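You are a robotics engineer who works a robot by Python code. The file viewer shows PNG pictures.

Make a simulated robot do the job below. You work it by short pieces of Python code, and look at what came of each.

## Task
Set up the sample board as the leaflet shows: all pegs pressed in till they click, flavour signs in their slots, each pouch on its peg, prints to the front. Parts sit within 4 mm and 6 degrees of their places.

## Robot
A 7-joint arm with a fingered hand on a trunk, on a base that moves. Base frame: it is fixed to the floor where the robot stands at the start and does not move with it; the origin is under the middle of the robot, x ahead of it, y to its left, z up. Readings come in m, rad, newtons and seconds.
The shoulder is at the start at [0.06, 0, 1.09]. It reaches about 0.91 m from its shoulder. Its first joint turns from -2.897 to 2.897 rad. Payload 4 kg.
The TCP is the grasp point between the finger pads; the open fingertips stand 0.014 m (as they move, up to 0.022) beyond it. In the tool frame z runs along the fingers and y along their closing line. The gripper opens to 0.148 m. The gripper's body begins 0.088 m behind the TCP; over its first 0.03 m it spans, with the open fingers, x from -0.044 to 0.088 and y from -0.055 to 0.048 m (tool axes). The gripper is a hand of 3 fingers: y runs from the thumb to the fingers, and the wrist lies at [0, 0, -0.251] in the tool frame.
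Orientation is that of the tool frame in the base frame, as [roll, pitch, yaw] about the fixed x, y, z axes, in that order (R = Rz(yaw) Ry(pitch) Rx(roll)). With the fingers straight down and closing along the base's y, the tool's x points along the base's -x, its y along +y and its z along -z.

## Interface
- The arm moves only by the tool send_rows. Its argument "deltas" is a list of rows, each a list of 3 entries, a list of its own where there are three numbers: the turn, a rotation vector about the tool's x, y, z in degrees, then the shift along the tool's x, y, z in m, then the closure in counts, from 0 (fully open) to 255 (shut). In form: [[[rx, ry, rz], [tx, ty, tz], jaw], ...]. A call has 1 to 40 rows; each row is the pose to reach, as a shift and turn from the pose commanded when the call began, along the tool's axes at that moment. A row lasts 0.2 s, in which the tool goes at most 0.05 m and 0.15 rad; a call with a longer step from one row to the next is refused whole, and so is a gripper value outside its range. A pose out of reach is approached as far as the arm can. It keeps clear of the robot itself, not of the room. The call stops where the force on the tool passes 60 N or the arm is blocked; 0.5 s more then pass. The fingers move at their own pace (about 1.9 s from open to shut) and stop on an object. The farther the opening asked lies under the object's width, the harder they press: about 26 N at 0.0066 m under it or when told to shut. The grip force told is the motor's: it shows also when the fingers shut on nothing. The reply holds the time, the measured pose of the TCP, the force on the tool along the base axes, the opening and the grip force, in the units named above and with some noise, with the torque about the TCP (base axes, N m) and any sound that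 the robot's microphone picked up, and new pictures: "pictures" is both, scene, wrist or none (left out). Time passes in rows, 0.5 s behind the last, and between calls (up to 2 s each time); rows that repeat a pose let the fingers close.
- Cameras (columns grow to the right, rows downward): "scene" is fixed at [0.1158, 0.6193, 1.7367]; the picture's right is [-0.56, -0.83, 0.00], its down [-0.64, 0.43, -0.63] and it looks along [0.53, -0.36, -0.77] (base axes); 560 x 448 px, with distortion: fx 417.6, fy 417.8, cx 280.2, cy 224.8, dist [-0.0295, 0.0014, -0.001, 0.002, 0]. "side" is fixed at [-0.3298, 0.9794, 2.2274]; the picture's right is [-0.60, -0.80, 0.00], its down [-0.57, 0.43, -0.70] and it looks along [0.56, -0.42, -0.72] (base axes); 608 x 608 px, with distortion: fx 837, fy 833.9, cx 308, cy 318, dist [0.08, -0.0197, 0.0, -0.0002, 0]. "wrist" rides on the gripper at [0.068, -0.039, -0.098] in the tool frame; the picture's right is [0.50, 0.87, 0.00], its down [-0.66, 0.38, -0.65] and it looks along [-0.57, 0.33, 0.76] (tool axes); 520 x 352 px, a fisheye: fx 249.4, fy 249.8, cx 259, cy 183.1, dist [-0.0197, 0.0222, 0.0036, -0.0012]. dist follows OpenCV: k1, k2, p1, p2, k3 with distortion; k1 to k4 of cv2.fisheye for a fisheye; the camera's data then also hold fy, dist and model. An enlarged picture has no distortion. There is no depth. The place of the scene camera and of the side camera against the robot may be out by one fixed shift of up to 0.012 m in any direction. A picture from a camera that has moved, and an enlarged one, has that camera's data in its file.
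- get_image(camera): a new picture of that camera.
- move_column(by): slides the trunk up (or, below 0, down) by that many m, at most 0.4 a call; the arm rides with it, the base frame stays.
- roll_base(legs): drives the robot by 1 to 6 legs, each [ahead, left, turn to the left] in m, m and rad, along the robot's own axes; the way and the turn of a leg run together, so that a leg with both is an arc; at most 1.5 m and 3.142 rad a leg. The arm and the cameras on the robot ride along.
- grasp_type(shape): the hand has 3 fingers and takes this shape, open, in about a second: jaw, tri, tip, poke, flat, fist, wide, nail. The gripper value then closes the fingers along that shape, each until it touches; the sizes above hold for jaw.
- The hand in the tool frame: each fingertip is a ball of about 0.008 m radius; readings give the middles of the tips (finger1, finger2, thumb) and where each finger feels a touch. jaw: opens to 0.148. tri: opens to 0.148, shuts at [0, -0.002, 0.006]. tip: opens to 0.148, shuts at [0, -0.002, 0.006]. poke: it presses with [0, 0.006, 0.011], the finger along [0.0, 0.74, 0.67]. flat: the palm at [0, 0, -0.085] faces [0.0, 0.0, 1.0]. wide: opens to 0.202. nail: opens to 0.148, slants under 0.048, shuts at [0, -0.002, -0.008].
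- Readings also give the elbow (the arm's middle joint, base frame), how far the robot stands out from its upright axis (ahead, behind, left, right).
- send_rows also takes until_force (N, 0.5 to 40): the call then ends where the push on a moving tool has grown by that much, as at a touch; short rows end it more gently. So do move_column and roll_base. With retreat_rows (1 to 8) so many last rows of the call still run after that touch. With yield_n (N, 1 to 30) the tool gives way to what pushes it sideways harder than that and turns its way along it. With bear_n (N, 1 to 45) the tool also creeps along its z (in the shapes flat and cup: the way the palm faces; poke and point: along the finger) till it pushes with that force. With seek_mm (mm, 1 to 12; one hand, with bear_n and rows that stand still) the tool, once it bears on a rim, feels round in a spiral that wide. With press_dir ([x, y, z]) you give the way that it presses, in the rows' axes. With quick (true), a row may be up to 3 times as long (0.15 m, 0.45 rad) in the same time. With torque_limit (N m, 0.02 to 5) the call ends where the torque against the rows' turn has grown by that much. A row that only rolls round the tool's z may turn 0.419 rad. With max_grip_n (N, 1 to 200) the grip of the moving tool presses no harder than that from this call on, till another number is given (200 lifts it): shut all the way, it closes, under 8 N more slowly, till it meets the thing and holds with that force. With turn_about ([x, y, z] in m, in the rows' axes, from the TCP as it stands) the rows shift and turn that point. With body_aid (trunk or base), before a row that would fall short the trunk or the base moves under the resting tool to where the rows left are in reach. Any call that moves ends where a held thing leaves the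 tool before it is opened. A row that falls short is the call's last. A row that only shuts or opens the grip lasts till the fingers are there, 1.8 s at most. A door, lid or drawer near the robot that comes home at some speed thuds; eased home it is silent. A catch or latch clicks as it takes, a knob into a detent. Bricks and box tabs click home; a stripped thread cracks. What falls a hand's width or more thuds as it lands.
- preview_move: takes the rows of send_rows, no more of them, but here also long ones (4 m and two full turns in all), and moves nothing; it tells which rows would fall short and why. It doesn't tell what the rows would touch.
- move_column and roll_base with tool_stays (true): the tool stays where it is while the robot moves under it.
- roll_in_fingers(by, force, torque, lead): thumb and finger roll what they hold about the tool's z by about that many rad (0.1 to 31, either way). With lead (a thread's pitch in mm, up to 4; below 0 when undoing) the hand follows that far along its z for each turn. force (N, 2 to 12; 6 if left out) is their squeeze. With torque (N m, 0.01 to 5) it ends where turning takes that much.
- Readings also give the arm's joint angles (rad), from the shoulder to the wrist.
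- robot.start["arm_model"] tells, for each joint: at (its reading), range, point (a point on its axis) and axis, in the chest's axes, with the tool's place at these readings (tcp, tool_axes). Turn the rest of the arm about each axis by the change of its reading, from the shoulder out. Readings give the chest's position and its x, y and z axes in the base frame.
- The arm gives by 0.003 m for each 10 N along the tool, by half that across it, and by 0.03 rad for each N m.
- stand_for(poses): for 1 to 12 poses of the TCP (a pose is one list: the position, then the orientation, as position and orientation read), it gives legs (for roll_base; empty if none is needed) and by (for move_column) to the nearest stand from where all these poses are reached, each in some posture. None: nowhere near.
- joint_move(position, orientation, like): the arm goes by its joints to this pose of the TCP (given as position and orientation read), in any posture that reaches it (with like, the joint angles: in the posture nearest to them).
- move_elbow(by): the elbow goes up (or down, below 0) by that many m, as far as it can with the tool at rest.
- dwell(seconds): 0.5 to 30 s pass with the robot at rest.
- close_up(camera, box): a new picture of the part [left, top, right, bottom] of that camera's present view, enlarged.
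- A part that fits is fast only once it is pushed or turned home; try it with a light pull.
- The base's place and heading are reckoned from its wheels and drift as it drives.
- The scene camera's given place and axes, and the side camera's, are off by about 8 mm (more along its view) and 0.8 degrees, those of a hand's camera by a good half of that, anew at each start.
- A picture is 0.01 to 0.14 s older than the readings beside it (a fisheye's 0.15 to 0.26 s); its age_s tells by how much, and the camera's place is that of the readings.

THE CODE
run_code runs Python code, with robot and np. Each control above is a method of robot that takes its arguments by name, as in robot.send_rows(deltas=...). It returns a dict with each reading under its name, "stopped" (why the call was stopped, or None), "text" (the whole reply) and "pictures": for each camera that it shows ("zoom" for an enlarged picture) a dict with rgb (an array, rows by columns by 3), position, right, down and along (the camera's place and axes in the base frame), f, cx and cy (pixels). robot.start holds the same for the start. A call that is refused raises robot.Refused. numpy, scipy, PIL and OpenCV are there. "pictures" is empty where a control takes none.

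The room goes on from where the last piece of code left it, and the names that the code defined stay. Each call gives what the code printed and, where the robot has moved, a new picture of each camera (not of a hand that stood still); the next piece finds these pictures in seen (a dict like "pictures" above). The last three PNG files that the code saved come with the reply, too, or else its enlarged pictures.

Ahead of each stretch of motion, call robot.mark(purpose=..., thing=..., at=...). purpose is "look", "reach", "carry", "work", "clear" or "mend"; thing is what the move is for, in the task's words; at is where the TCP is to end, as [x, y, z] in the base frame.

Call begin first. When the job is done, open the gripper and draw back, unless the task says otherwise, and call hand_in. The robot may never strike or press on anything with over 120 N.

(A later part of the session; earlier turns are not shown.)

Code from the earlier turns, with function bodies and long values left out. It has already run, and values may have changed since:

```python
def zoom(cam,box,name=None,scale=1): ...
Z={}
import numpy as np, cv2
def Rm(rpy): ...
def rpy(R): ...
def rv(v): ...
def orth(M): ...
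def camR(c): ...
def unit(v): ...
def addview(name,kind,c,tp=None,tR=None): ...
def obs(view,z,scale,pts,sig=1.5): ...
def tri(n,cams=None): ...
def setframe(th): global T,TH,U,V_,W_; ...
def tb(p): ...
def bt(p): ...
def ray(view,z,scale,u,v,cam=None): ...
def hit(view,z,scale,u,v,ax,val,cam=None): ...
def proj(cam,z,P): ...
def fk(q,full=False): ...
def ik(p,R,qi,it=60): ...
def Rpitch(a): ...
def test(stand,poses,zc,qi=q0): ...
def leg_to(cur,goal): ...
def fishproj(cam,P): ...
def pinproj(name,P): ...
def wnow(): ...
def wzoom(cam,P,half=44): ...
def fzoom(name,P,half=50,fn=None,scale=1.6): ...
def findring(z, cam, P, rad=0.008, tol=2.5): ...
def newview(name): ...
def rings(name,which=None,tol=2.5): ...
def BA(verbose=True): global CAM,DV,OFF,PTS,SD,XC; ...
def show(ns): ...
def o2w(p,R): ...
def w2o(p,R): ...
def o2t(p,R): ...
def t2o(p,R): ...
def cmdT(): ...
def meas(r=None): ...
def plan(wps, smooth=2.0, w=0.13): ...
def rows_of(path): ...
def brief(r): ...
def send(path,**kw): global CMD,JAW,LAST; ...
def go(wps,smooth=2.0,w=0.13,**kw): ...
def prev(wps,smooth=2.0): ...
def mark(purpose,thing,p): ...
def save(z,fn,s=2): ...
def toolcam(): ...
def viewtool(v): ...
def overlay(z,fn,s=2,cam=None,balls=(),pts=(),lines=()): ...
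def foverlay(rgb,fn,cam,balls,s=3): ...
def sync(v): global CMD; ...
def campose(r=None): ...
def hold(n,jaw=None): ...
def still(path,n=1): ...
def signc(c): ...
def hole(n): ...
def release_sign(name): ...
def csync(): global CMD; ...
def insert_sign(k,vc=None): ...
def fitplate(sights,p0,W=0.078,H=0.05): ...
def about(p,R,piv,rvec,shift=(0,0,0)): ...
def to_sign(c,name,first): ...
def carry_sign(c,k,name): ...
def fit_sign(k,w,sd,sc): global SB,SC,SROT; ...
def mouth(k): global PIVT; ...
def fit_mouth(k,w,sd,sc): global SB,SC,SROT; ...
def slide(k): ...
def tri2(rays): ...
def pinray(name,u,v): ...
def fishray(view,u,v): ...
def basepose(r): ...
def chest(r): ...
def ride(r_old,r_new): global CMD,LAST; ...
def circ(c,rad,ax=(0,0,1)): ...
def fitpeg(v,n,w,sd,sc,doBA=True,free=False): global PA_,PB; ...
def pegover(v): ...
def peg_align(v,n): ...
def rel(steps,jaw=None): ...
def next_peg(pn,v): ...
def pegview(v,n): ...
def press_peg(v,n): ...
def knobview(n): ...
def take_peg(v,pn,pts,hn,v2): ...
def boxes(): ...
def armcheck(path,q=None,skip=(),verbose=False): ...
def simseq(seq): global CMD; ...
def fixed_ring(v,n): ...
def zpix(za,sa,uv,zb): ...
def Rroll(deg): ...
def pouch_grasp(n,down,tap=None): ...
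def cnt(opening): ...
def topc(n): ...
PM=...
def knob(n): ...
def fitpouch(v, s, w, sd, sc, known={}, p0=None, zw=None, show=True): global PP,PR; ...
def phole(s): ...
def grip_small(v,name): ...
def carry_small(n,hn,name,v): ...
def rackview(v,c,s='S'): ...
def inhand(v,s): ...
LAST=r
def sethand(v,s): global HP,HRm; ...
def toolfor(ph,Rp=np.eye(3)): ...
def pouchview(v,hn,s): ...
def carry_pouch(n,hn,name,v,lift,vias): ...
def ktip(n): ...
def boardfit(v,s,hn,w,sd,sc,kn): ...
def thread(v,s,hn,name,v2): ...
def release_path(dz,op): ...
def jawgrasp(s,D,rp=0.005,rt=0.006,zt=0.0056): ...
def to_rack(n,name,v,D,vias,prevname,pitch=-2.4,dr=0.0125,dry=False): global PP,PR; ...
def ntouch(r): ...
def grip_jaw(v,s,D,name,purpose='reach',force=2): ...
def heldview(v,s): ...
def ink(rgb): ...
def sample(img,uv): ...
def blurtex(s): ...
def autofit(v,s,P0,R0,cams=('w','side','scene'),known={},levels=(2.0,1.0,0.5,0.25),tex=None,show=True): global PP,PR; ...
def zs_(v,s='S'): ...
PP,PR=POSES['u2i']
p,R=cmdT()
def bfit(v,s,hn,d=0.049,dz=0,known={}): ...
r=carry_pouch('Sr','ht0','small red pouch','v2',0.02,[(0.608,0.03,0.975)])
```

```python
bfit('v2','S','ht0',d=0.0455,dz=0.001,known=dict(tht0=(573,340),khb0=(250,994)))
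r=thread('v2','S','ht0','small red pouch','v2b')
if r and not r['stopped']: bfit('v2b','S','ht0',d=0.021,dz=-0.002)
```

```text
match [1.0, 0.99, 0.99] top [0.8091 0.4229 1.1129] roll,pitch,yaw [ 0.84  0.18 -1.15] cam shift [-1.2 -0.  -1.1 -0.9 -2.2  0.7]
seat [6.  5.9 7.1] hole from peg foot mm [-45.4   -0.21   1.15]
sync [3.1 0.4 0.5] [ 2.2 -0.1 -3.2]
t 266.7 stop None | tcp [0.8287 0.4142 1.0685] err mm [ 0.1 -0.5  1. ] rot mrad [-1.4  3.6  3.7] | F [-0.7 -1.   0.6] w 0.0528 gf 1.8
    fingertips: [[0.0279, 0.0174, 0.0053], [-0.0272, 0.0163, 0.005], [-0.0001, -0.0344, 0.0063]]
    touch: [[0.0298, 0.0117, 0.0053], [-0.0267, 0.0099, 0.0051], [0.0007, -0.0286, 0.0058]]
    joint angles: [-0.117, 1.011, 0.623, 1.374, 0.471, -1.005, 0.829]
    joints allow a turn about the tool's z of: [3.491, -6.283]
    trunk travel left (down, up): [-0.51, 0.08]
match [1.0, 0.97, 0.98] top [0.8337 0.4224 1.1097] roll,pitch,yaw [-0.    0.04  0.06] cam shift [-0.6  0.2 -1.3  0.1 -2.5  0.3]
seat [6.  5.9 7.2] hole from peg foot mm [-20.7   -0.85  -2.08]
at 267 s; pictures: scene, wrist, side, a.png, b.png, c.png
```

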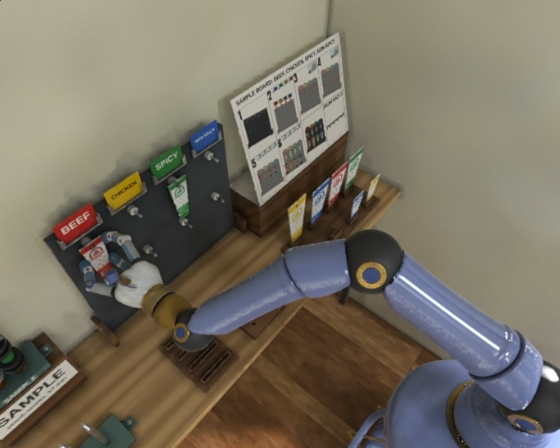

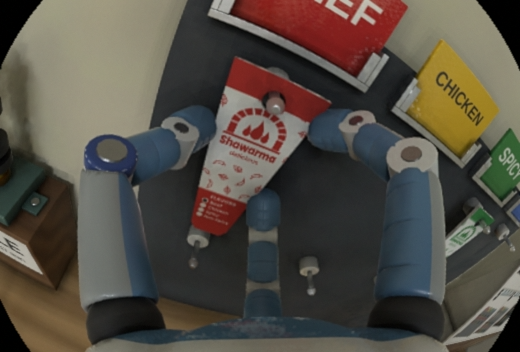

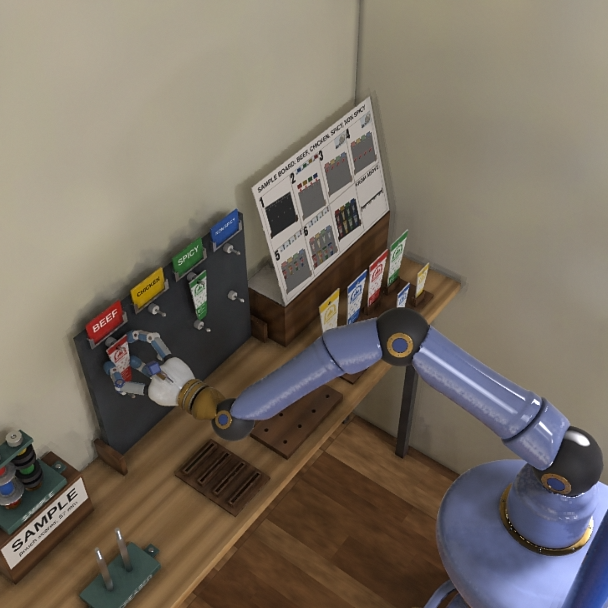

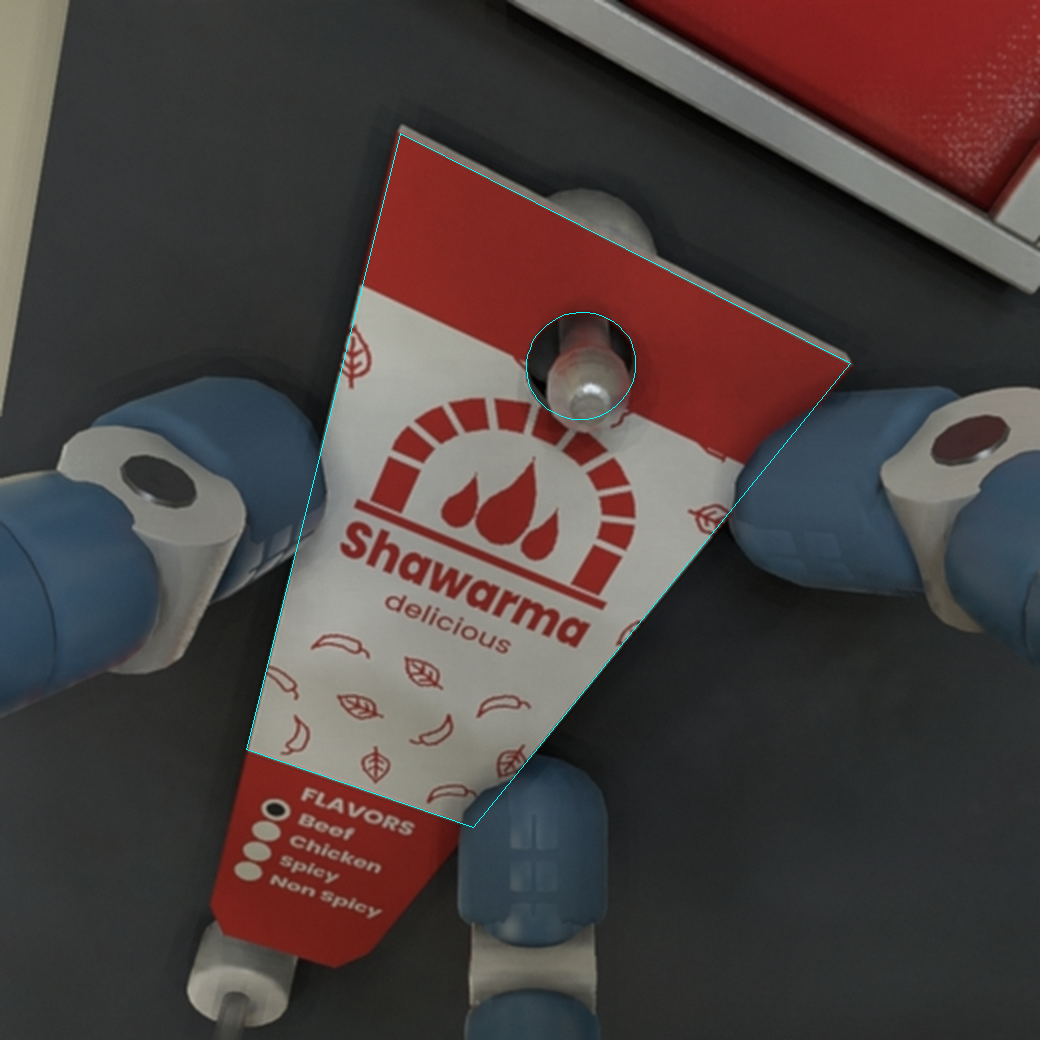

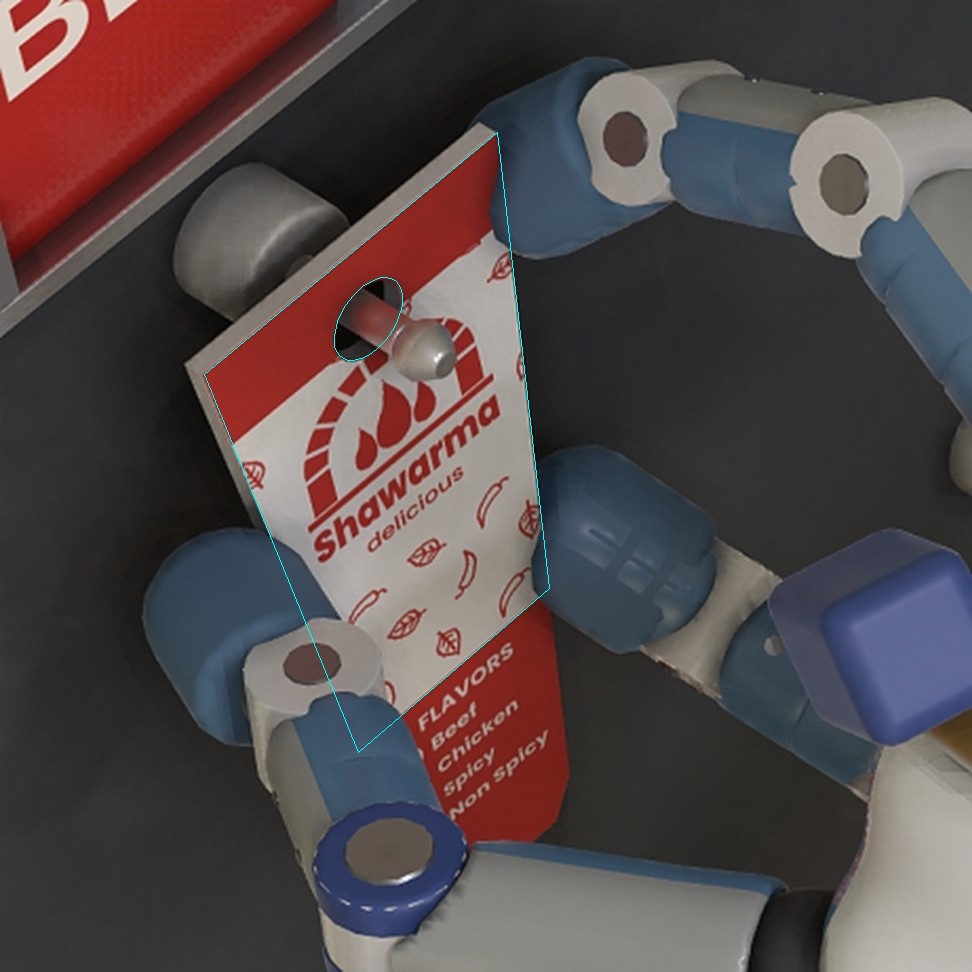

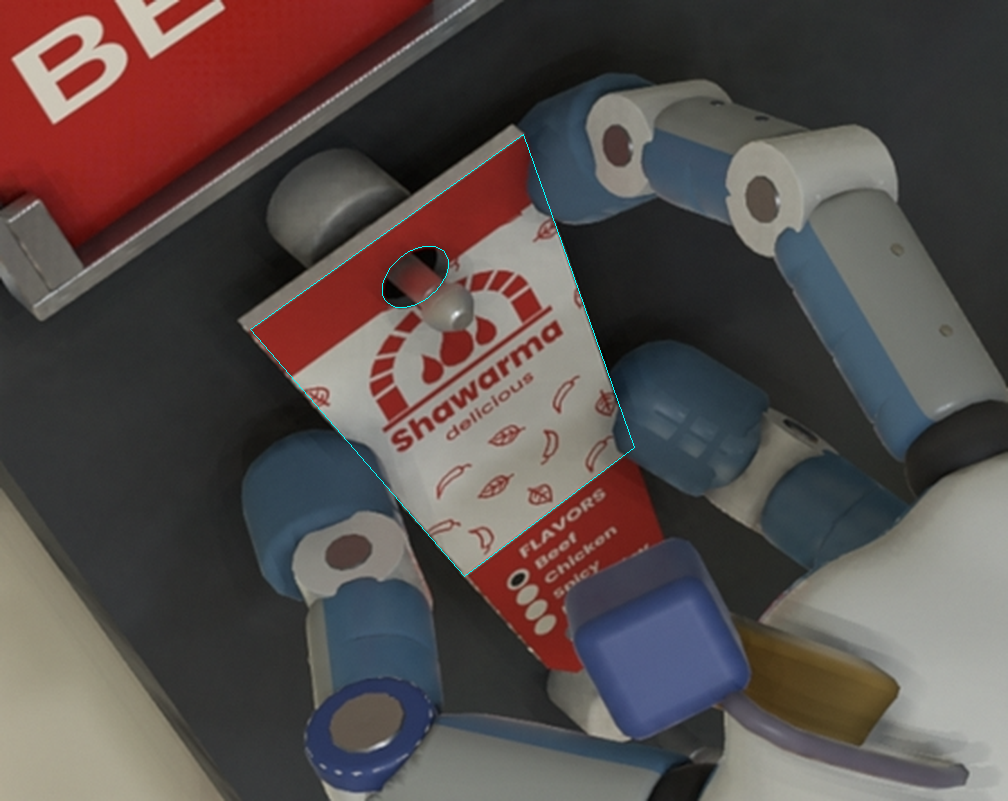

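```python
def release(hn,s,name,op):
    p,R=cmdT(); w0=LAST['grip_width']; y=R[:,1]; out=[]
    d=np.clip(hole(hn)+[-0.021,0,-0.0027]-phole(s),-0.0015,0.0015); print('settle',d*1000)
    out.append((*t2o(p+d,R),255))
    for o in [w0+0.004,w0+0.009,w0+0.016,op]: out.append((*t2o(p+d+y*0.07*(min(o,w0+0.016)-w0),R),cnt(o)))
    mark('clear',name,p+[-0.05,0,0]); return send(out)
def to_rack(n,name,v,D,vias,pitch=-2.4,dr=0.0125,dry=False,off=0.011):
    global PP,PR
    s=n[0]; P0=topc(n)+[-0.0022,-0.0003,0.0003]; R0=rv([0,np.radians(pitch),0]); keep=PP,PR; PP,PR=P0,R0
    G,R,r_=jawgrasp(s,D,zt=0.0064); nn=PR[:,0]; p,Rc=cmdT(); op=2*(r_+dr-0.008); print('r',r_,'opening',op)
    w1=[(p+[-0.014,0,0],None,None,0.008),(p+[-0.05,0,0],None,None,0.022)]
    wps=w1+[(np.array(q,float),R,cnt(op),0.044) for q in vias]+[(G-nn*0.05+[0,0.003,0.006],R,cnt(op),0.04),(G-nn*(off+0.008),None,None,0.016),(G-nn*off,None,None,0.005)]
    path=still(plan(wps,2)); t=robot.preview_move(deltas=rows_of(path))['text']; armcheck(path,skip=('table',n))
    if 'every row is in reach' not in t or dry: print(t); PP,PR=keep; return
    mark('reach',name,G); r=send(path); heldview(v,s); autofit(v,s,P0,R0); print('seat',zs_(v,s)); return r
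r=release('ht0','S','small red pouch',0.076)
pouchview('v2c','ht0','S'); q=bfit('v2c','S','ht0',d=0.021,dz=-0.003)
r=to_rack('Sb','small blue pouch','u3',0.039,[(0.60,0.05,0.985),(0.545,-0.14,0.905)],dry=True)
```

```text
settle [-0.3028  0.8494 -0.6216]
t 268.8 stop None | tcp [0.8285 0.4128 1.0668] err mm [ 0.2 -1.7  0.1] rot mrad [-1.4  3.6  3.7] | F [-0.3  0.2 -0.6] w 0.0743 gf 0.1
    fingertips: [[0.0388, 0.0234, 0.0056], [-0.0389, 0.0215, 0.006], [0.0002, -0.0457, 0.0054]]
    joint angles: [-0.117, 1.011, 0.623, 1.377, 0.469, -1.009, 0.831]
    joints allow a turn about the tool's z of: [3.491, -6.283]
    trunk travel left (down, up): [-0.51, 0.08]
match [1.0, 0.97, 0.98] top [0.8334 0.424  1.1089] roll,pitch,yaw [-1.34 -0.51  0.09] cam shift [-0.9  0.  -0.  -0.5 -2.2  0.5]
seat [6.5 7.  7.8] hole from peg foot mm [-20.87   0.47  -2.83]
r 0.03456665645685582 opening 0.07813331291371163
ik err 0.0001 q end [ 0.94  1.21 -0.03  1.73 -0.95 -1.52  1.86] closest [('Sy', np.float64(0.021)), ('Lr', np.float64(0.073)), ('Ly', np.float64(0.075)), ('Lg', np.float64(0.079))]
every row is in reach
fingertips at the last pose, as now bent (base frame): [[0.621, -0.064, 0.9], [0.622, -0.055, 0.822], [0.603, 0.005, 0.868]]
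at 269 s; pictures: scene, wrist, side, a.png, b.png, c.png
```

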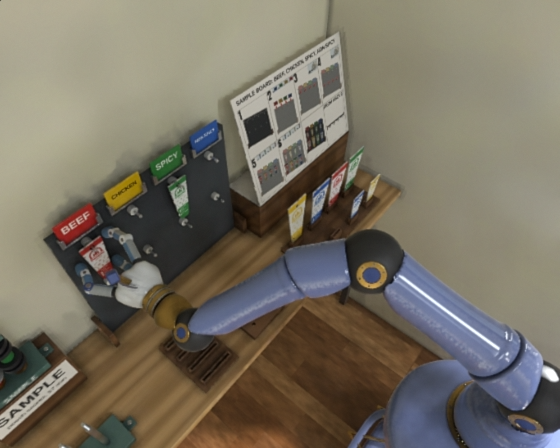

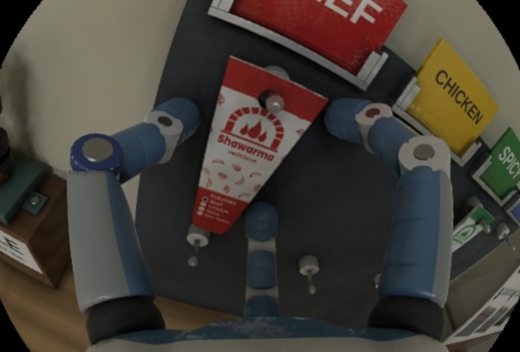

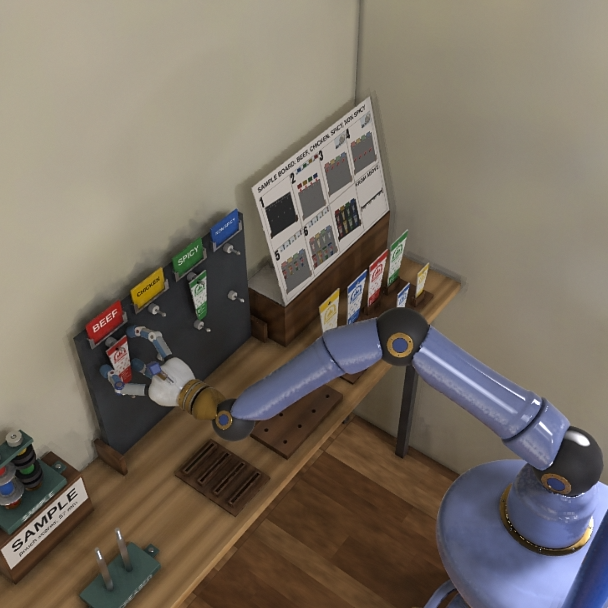

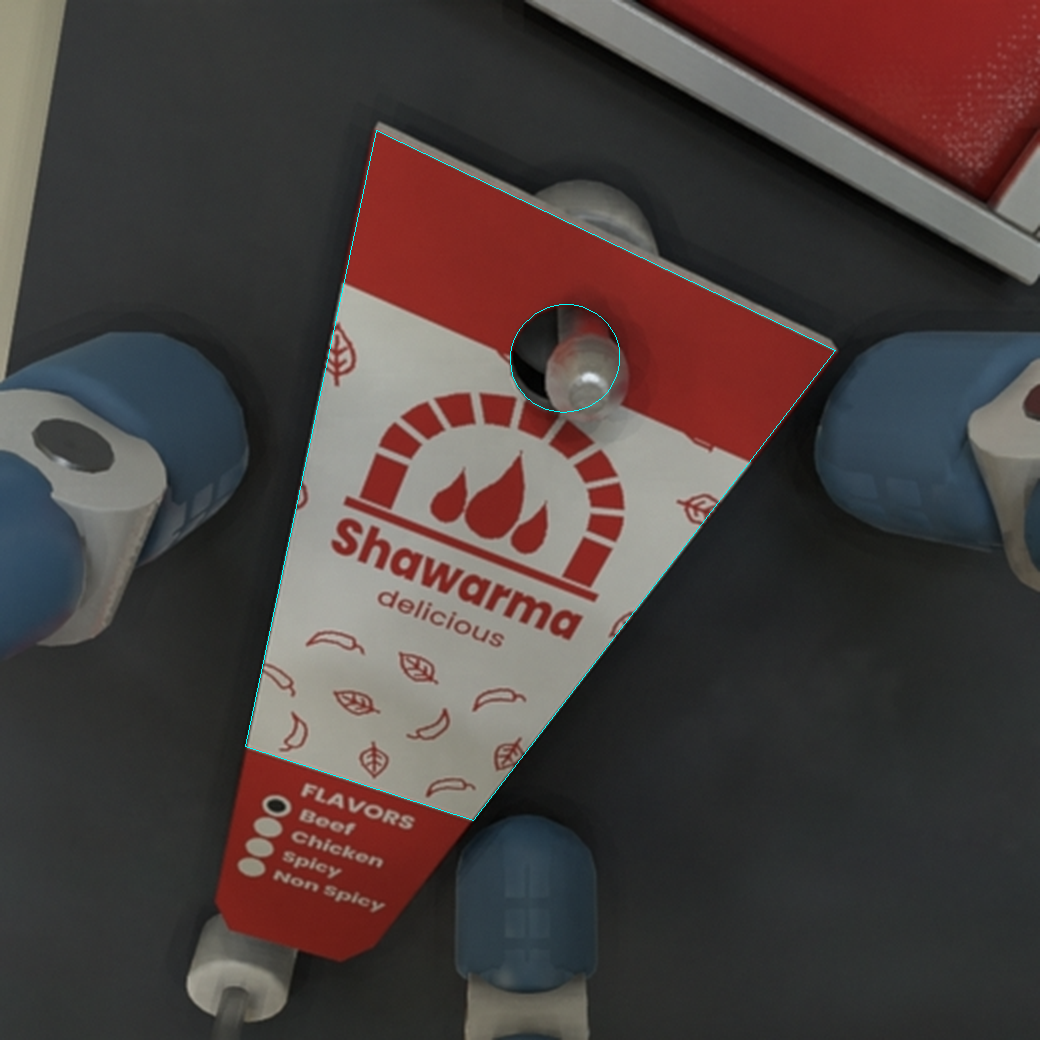

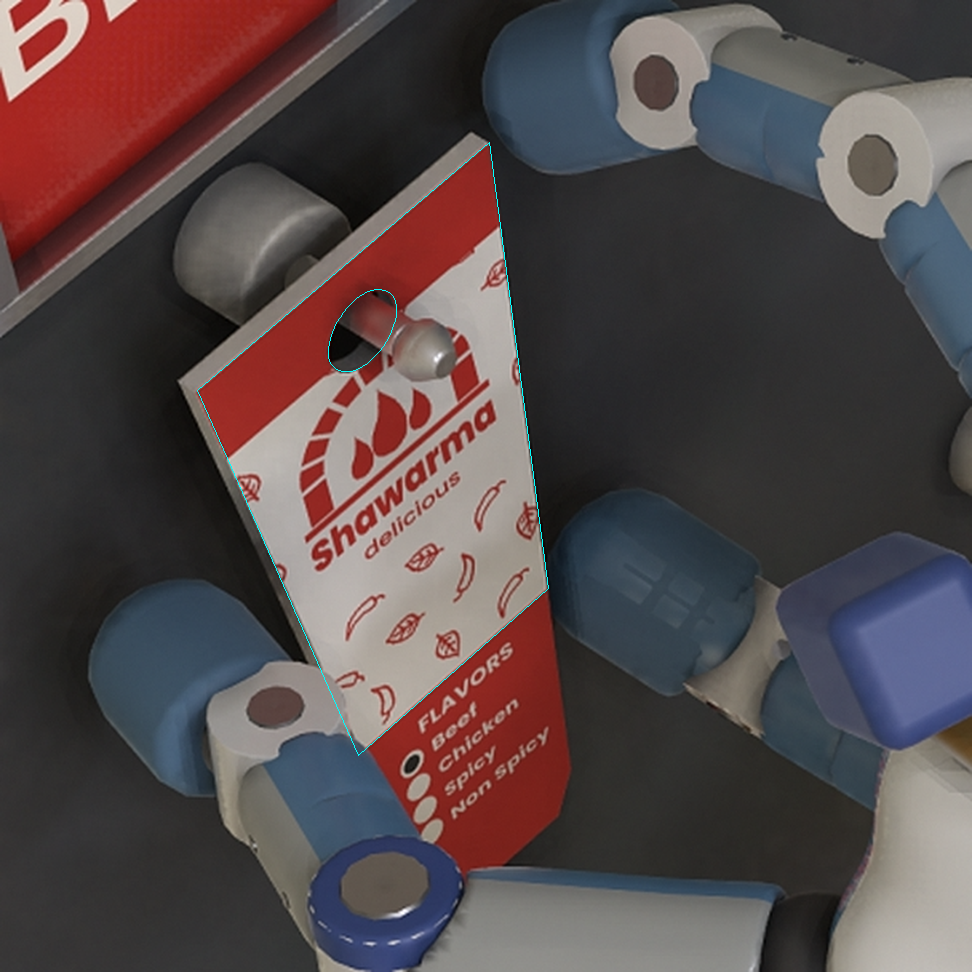

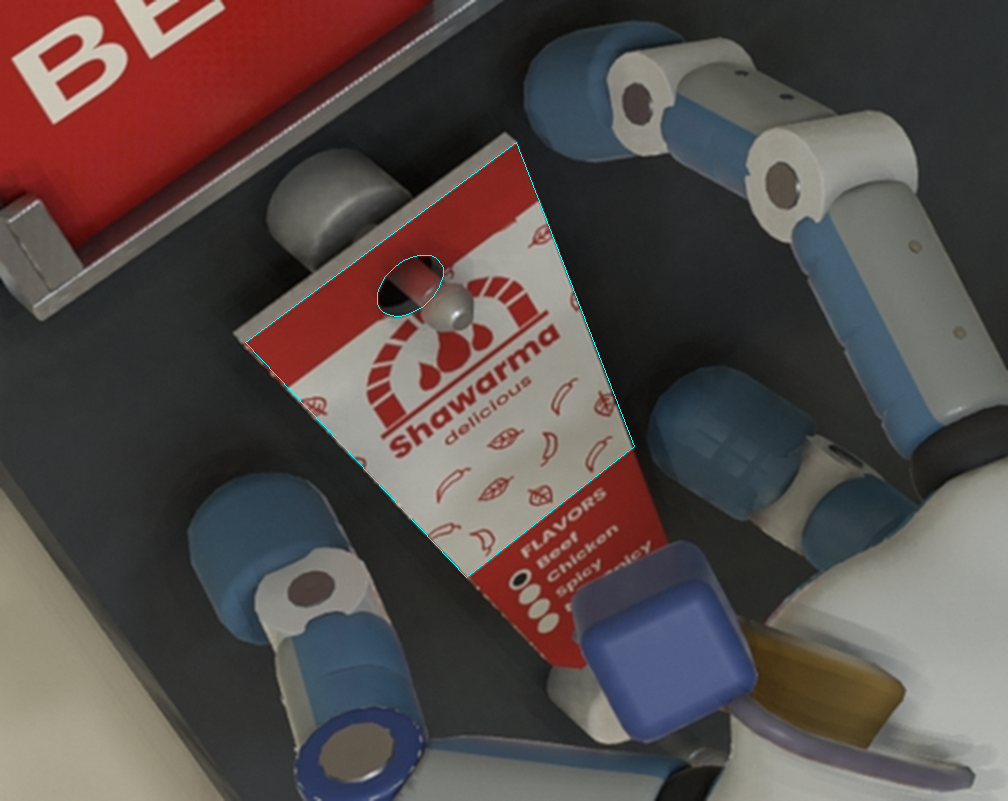

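```python
r=to_rack('Sb','small blue pouch','u3',0.039,[(0.60,0.05,0.985),(0.545,-0.14,0.905)])
```

```text
r 0.03456665645685582 opening 0.07813331291371163
ik err 0.0001 q end [ 0.94  1.21 -0.03  1.73 -0.95 -1.52  1.86] closest [('Sy', np.float64(0.021)), ('Lr', np.float64(0.073)), ('Ly', np.float64(0.075)), ('Lg', np.float64(0.079))]
t 274.2 stop None | tcp [ 0.5786 -0.2069  0.8627] err mm [-2.  -0.9  1.3] rot mrad [-3.7  6.3  1.3] | F [-0.2  0.3  0. ] w 0.0763 gf 0.1
    fingertips: [[0.04, 0.0227, 0.006], [-0.0402, 0.023, 0.0052], [-0.0002, -0.0456, 0.0058]]
    joint angles: [0.946, 1.201, -0.026, 1.733, -0.96, -1.508, 1.854]
    joints allow a turn about the tool's z of: [1.222, -6.109]
    trunk travel left (down, up): [-0.51, 0.08]
match [0.98, 0.97, 0.92] top [ 0.5944 -0.1969  0.9018] roll,pitch,yaw [ 0.05 -2.44  0.16] cam shift [-1.9  0.7 -0.6  0.4 -1.7  0.2]
seat [20.1 20.4 20.2]
at 274 s; pictures: scene, wrist, side, a.png, b.png, c.png
```

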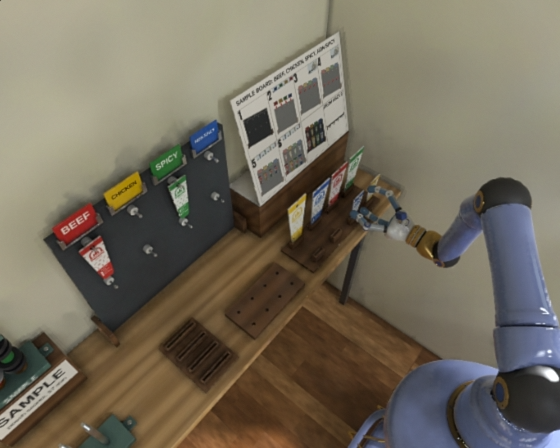

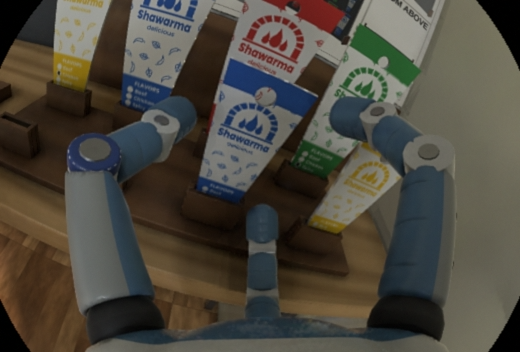

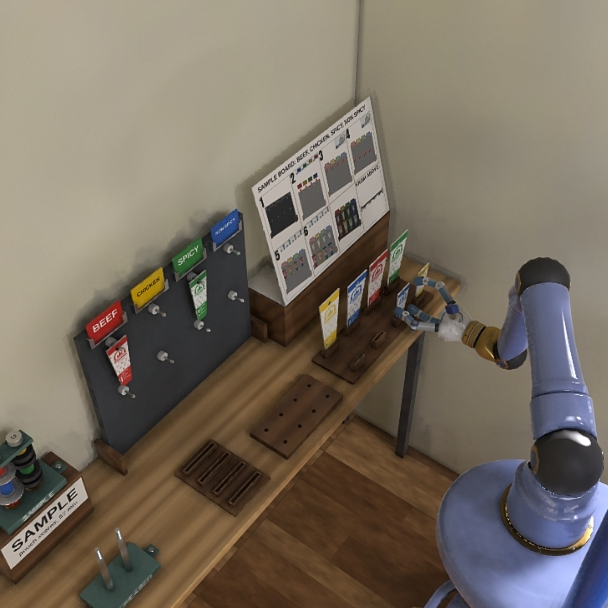

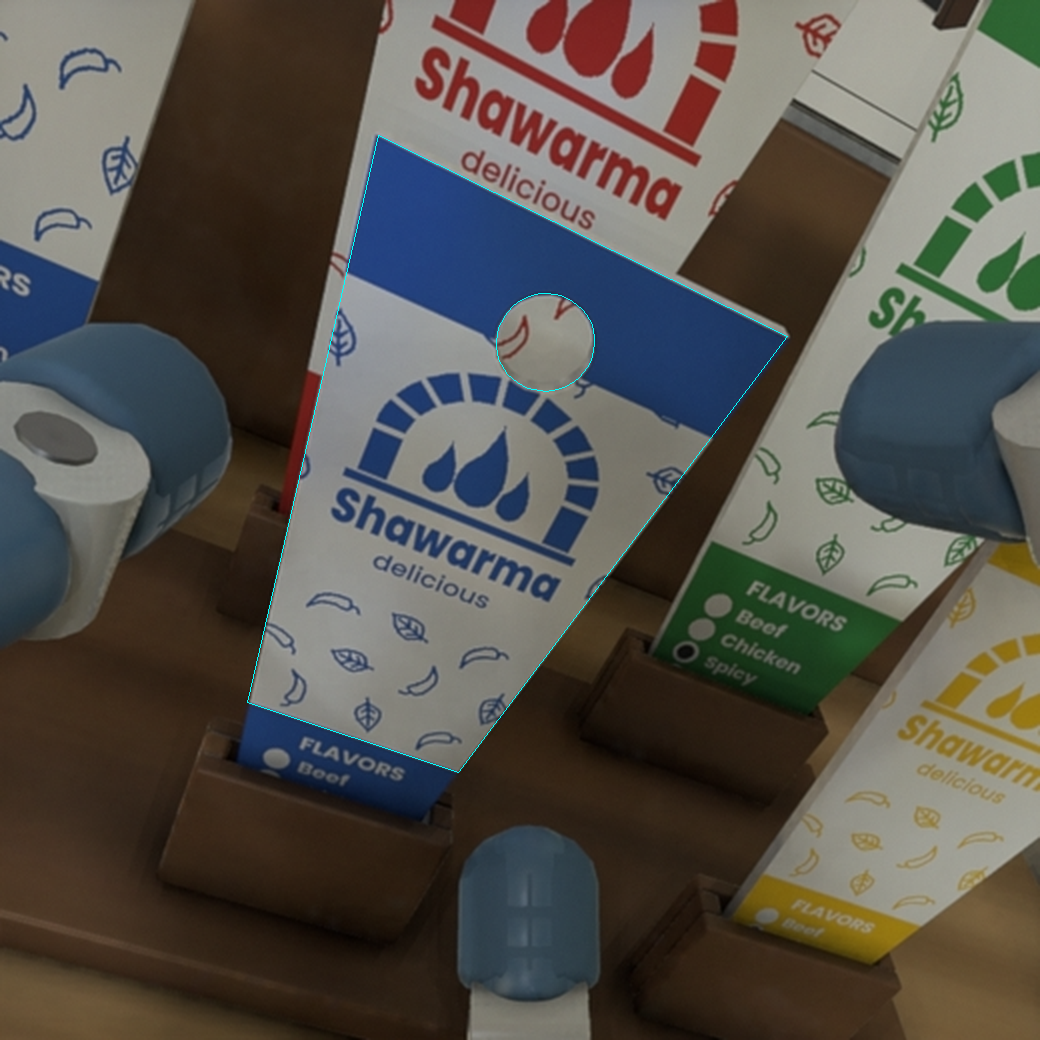

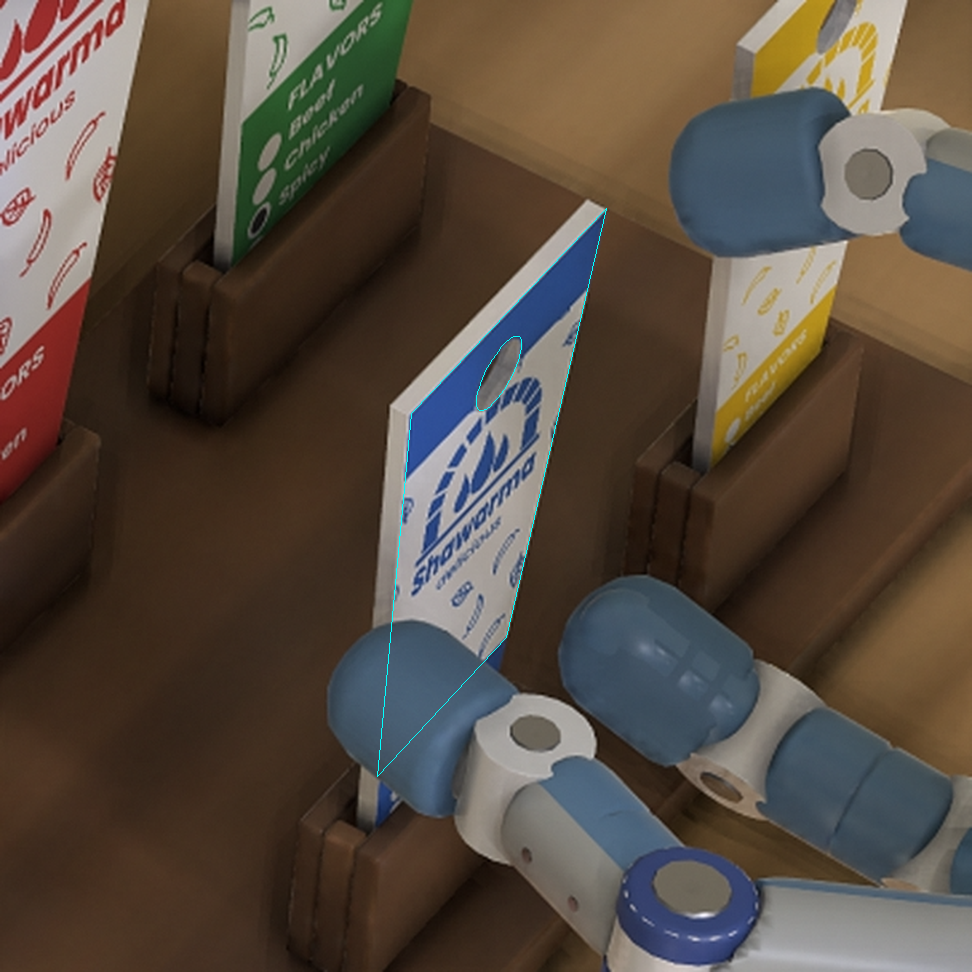

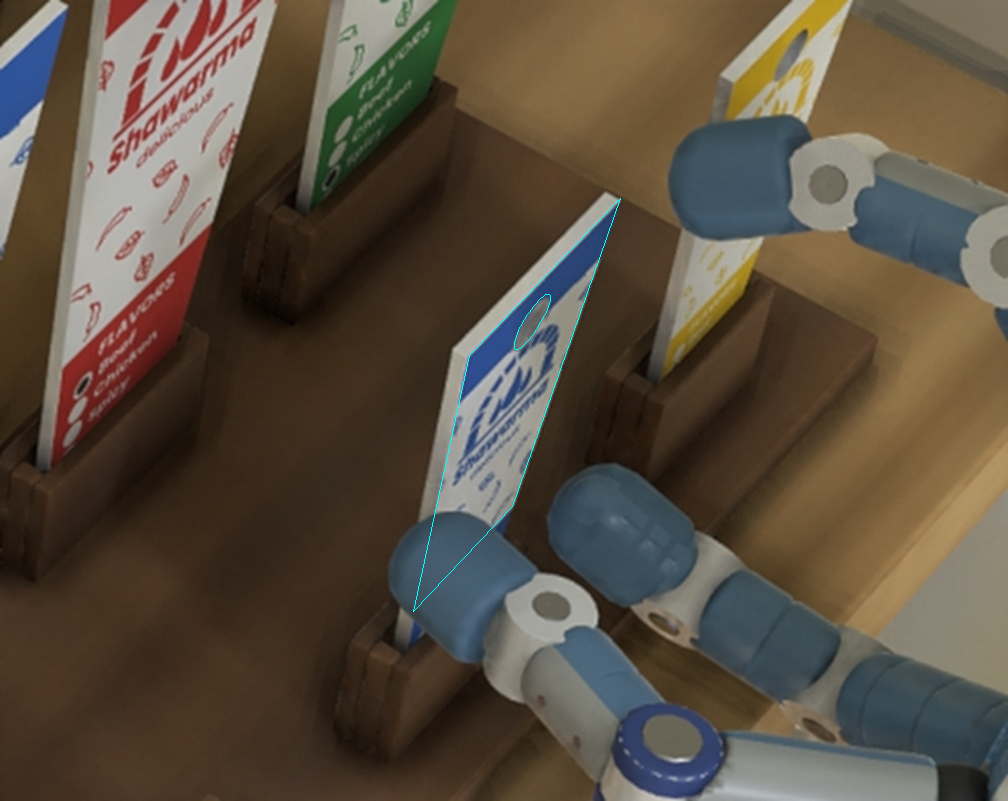

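```python
def take(v,s,D,name,hn,zt=0.0065,force=2):
    sync(v); G,R,r_=jawgrasp(s,D,zt=zt); n=PR[:,0]; print('from',np.round((cmdT()[0]-G)*1000,1))
    mark('reach',name,G)
    r=send(still(plan([(G-n*0.005,R,None,0.006),(G,None,None,0.003)],1,w=0.03)))
    heldview(v+'a',s); q=autofit(v+'a',s,PP,PR); z=zs_(v+'a',s); print('seat',z)
    if q<0.8 or z.min()<4 or z.max()>9: print('ODD'); return
    if z.min()<5.8 or z.max()>7.2:
        sync(v+'a'); G,R,r_=jawgrasp(s,D,zt=zt); r=send(still(plan([(G,R,None,0.003)],0,w=0.03)))
        heldview(v+'b',s); autofit(v+'b',s,PP,PR); z=zs_(v+'b',s); print('seat',z)
        if z.min()<5.6 or z.max()>7.4: print('SEAT?'); return
    r=send(hold(2,255),max_grip_n=force)
    heldview(v+'c',s); autofit(v+'c',s,PP,PR); z=zs_(v+'c',s); print('seat closed',z)
    if z.min()<4.6 or z.max()>7.8 or ntouch(r)<2: print('GRIP?'); return
    p,R=cmdT(); mark('carry',name,hole(hn)+[-0.027,-0.008,-0.03 if s=='S' else -0.048])
    r=send(plan([(p+PR[:,2]*0.010+[-0.0007*np.sign(PR[0,2]),0,0],None,None,0.003)],1))
    heldview(v+'d',s); autofit(v+'d',s,PP+PR[:,2]*0.0105,PR); z=zs_(v+'d',s); print('seat lifted',z); sethand(v+'d',s)
    return r
r=take('u3','S',0.039,'small blue pouch','ht3')
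```

```text
sync [-3.2 -1.   1.8] [-2.4  3.1  1.9]
from [-13.8  -2.3   0.6]
t 275.7 stop None | tcp [ 0.5928 -0.2046  0.8616] err mm [ 1.7  0.1 -1.1] rot mrad [ 3.2 -0.5  0.3] | F [ 0.5 -0.5 -0.1] w 0.0763 gf 0.1
    fingertips: [[0.04, 0.0227, 0.006], [-0.0402, 0.023, 0.0052], [-0.0002, -0.0456, 0.0058]]
    joint angles: [0.932, 1.213, -0.009, 1.703, -0.942, -1.487, 1.861]
    joints allow a turn about the tool's z of: [1.222, -6.109]
    trunk travel left (down, up): [-0.51, 0.08]
match [0.98, 0.91, 0.88] top [ 0.5944 -0.1968  0.9018] roll,pitch,yaw [ 0.   -2.42  0.14] cam shift [-1.3  1.   1.2  0.4 -1.3  0.1]
seat [5.6 5.4 5.5]
sync [1.  0.5 0.8] [ 0.9 -3.8 -0.6]
t 276.2 stop None | tcp [ 0.5927 -0.2058  0.8616] err mm [ 1.6 -1.1 -1.1] rot mrad [ 3.3 -0.2  1.6] | F [ 0.4  0.8 -0.2] w 0.0763 gf 0.0
    fingertips: [[0.04, 0.0227, 0.006], [-0.0402, 0.023, 0.0052], [-0.0002, -0.0456, 0.0058]]
    joint angles: [0.932, 1.213, -0.01, 1.703, -0.944, -1.487, 1.862]
    joints allow a turn about the tool's z of: [1.222, -6.109]
    trunk travel left (down, up): [-0.51, 0.08]
match [0.98, 0.91, 0.87] top [ 0.5944 -0.1968  0.9019] roll,pitch,yaw [ 0.05 -2.41  0.15] cam shift [-1.1  0.3  0.2  0.3 -1.7  0.1]
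seat [6.6 6.4 6.5]
t 277.7 stop None | tcp [ 0.5927 -0.2057  0.8616] err mm [ 1.6 -1.  -1.1] rot mrad [ 3.3 -0.2  0.6] | F [-0.1 -0.5  0.1] w 0.0521 gf 2.3
    mean force: [-0.17, -0.06, 0.03]
    fingertips: [[0.0288, 0.0174, 0.0063], [-0.0296, 0.0171, 0.0059], [-0.0002, -0.0349, 0.0061]]
    touch: [[0.0291, 0.0131, 0.0055], [-0.0298, 0.0125, 0.0059], [0.001, -0.0286, 0.006]]
    joint angles: [0.932, 1.213, -0.01, 1.703, -0.944, -1.487, 1.862]
    joints allow a turn about the tool's z of: [1.222, -6.109]
    trunk travel left (down, up): [-0.51, 0.08]
match [0.98, 0.9, 0.85] top [ 0.5934 -0.197   0.9025] roll,pitch,yaw [-0.81 -3.23  0.5 ] cam shift [-1.  -0.5  0.1  1.4 -2.5 -0.5]
seat closed [6.  6.5 5.8]
t 279.0 stop None | tcp [ 0.5911 -0.2056  0.8719] err mm [-0.1 -1.  -0.7] rot mrad [ 3.3 -0.2  0.6] | F [ 1.2 -0.6  0.2] w 0.0501 gf 2.5
    fingertips: [[0.0285, 0.0167, 0.0053], [-0.0284, 0.0175, 0.0059], [-0.0002, -0.0349, 0.0061]]
    touch: [[0.0287, 0.0136, 0.006], [-0.0281, 0.013, 0.006], [0.0006, -0.0281, 0.0057]]
    joint angles: [0.934, 1.185, -0.009, 1.724, -0.944, -1.484, 1.866]
    joints allow a turn about the tool's z of: [1.222, -6.109]
    trunk travel left (down, up): [-0.51, 0.08]
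match [0.99, 0.9, 0.88] top [ 0.5946 -0.2001  0.909 ] roll,pitch,yaw [-0.31 -3.16 -1.05] cam shift [ 0.4 -2.  -3.6  0.5 -1.8  0. ]
seat lifted [5.5 6.2 6.8]
at 279 s; pictures: scene, wrist, side, a.png, b.png, c.png
```

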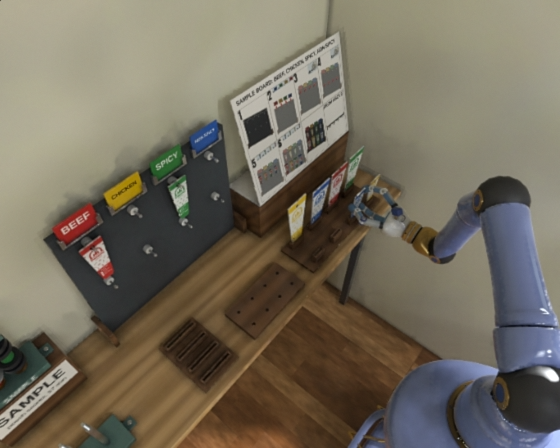

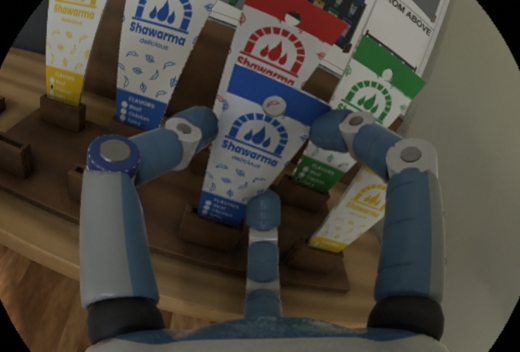

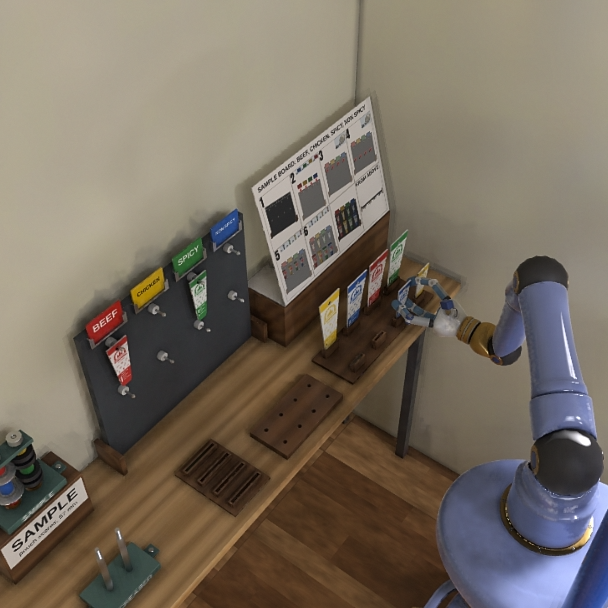

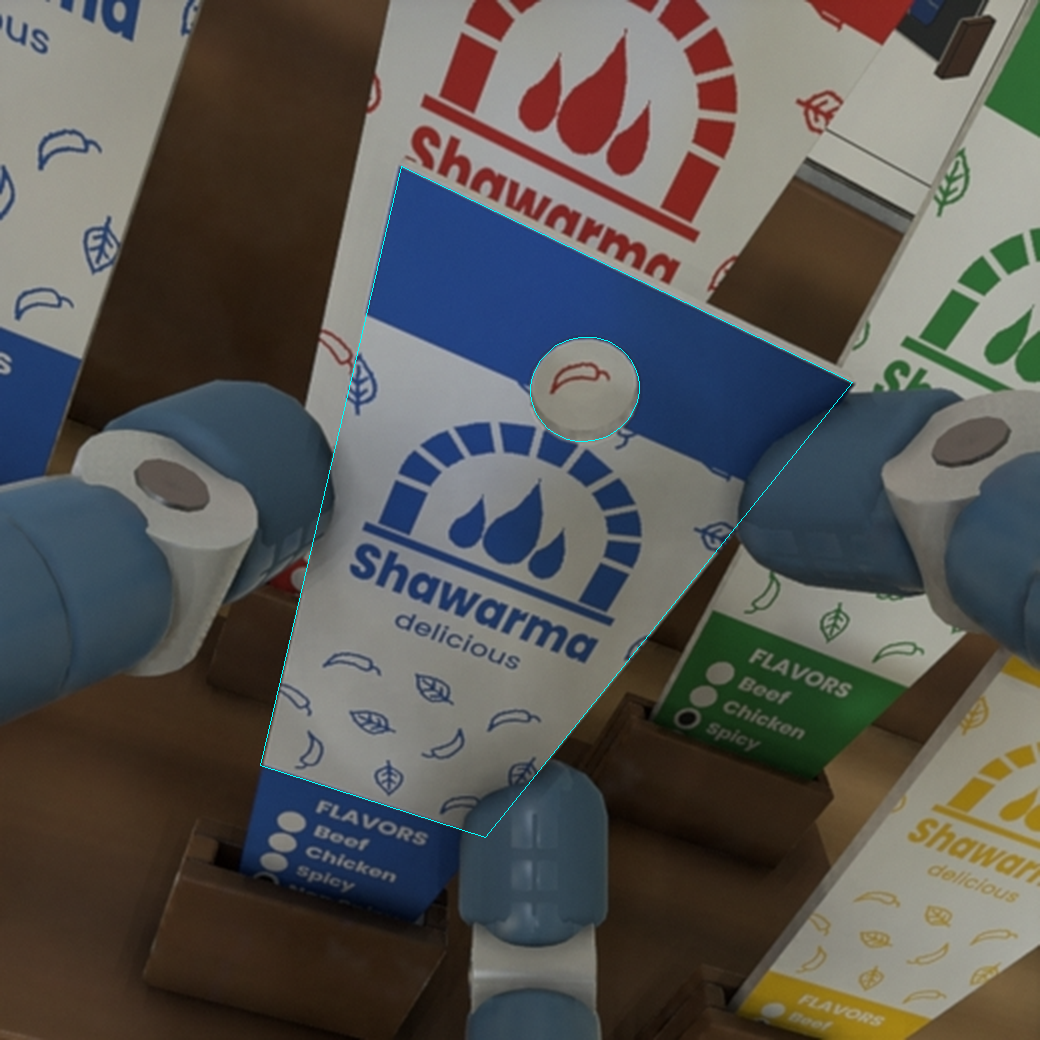

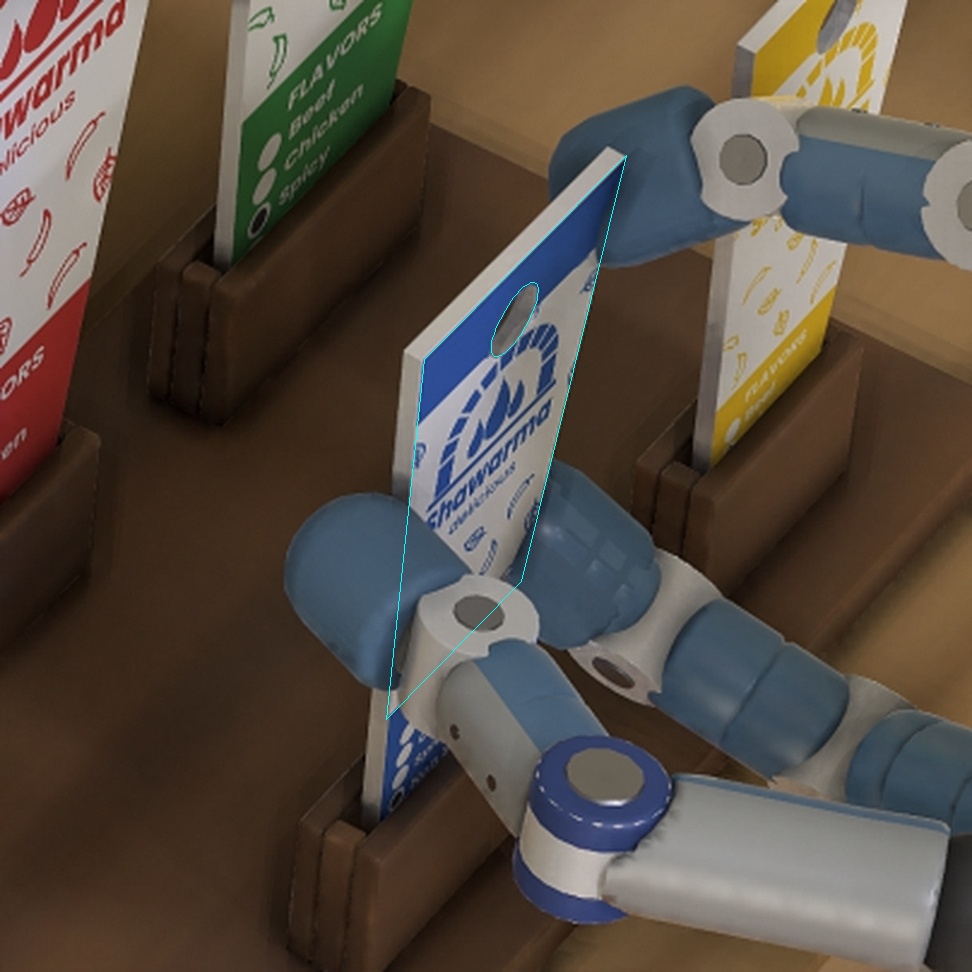

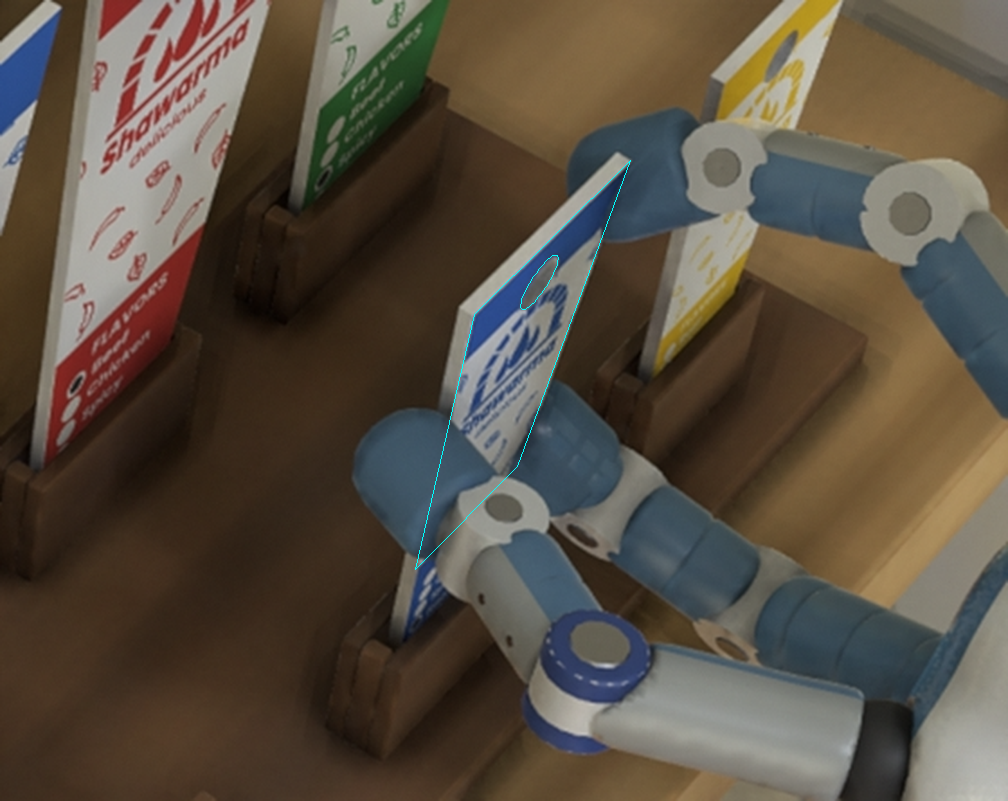

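```python
r=carry_pouch('Sb','ht3','small blue pouch','v3',0.02,[(0.595,-0.08,0.97),(0.635,0.06,1.04)])
if r and not r['stopped']: bfit('v3','S','ht3',d=0.047)
```

```text
ik err 0.0002 q end [ 0.38  0.72  0.33  1.8  -0.19 -0.89  1.58] closest [('Sy', np.float64(0.015)), ('leaflet', np.float64(0.016)), ('Lb', np.float64(0.055)), ('Lr', np.float64(0.062))]
t 284.6 stop None | tcp [0.8016 0.09   1.0716] err mm [ 0.9 -2.  -0.3] rot mrad [-2.7  5.7 -3. ] | F [-0.3 -0.6 -0.2] w 0.05 gf 2.5
    fingertips: [[0.0277, 0.0177, 0.0054], [-0.0275, 0.0173, 0.0064], [-0.0002, -0.0349, 0.0061]]
    touch: [[0.0278, 0.0126, 0.0061], [-0.0276, 0.0118, 0.006], [0.0007, -0.028, 0.006]]
    joint angles: [0.375, 0.721, 0.325, 1.791, -0.185, -0.876, 1.58]
    joints allow a turn about the tool's z of: [3.665, -6.283]
    trunk travel left (down, up): [-0.51, 0.08]
match [0.99, 0.97, 0.98] top [0.806  0.0986 1.1125] roll,pitch,yaw [ 0.    0.04 -0.21] cam shift [-1.5  1.8  1.   0.3 -2.5  0. ]
seat [5.4 6.2 6.9] hole from peg foot mm [-48.47  -0.17   0.61]
at 285 s; pictures: scene, wrist, side, a.png, b.png, c.png
```

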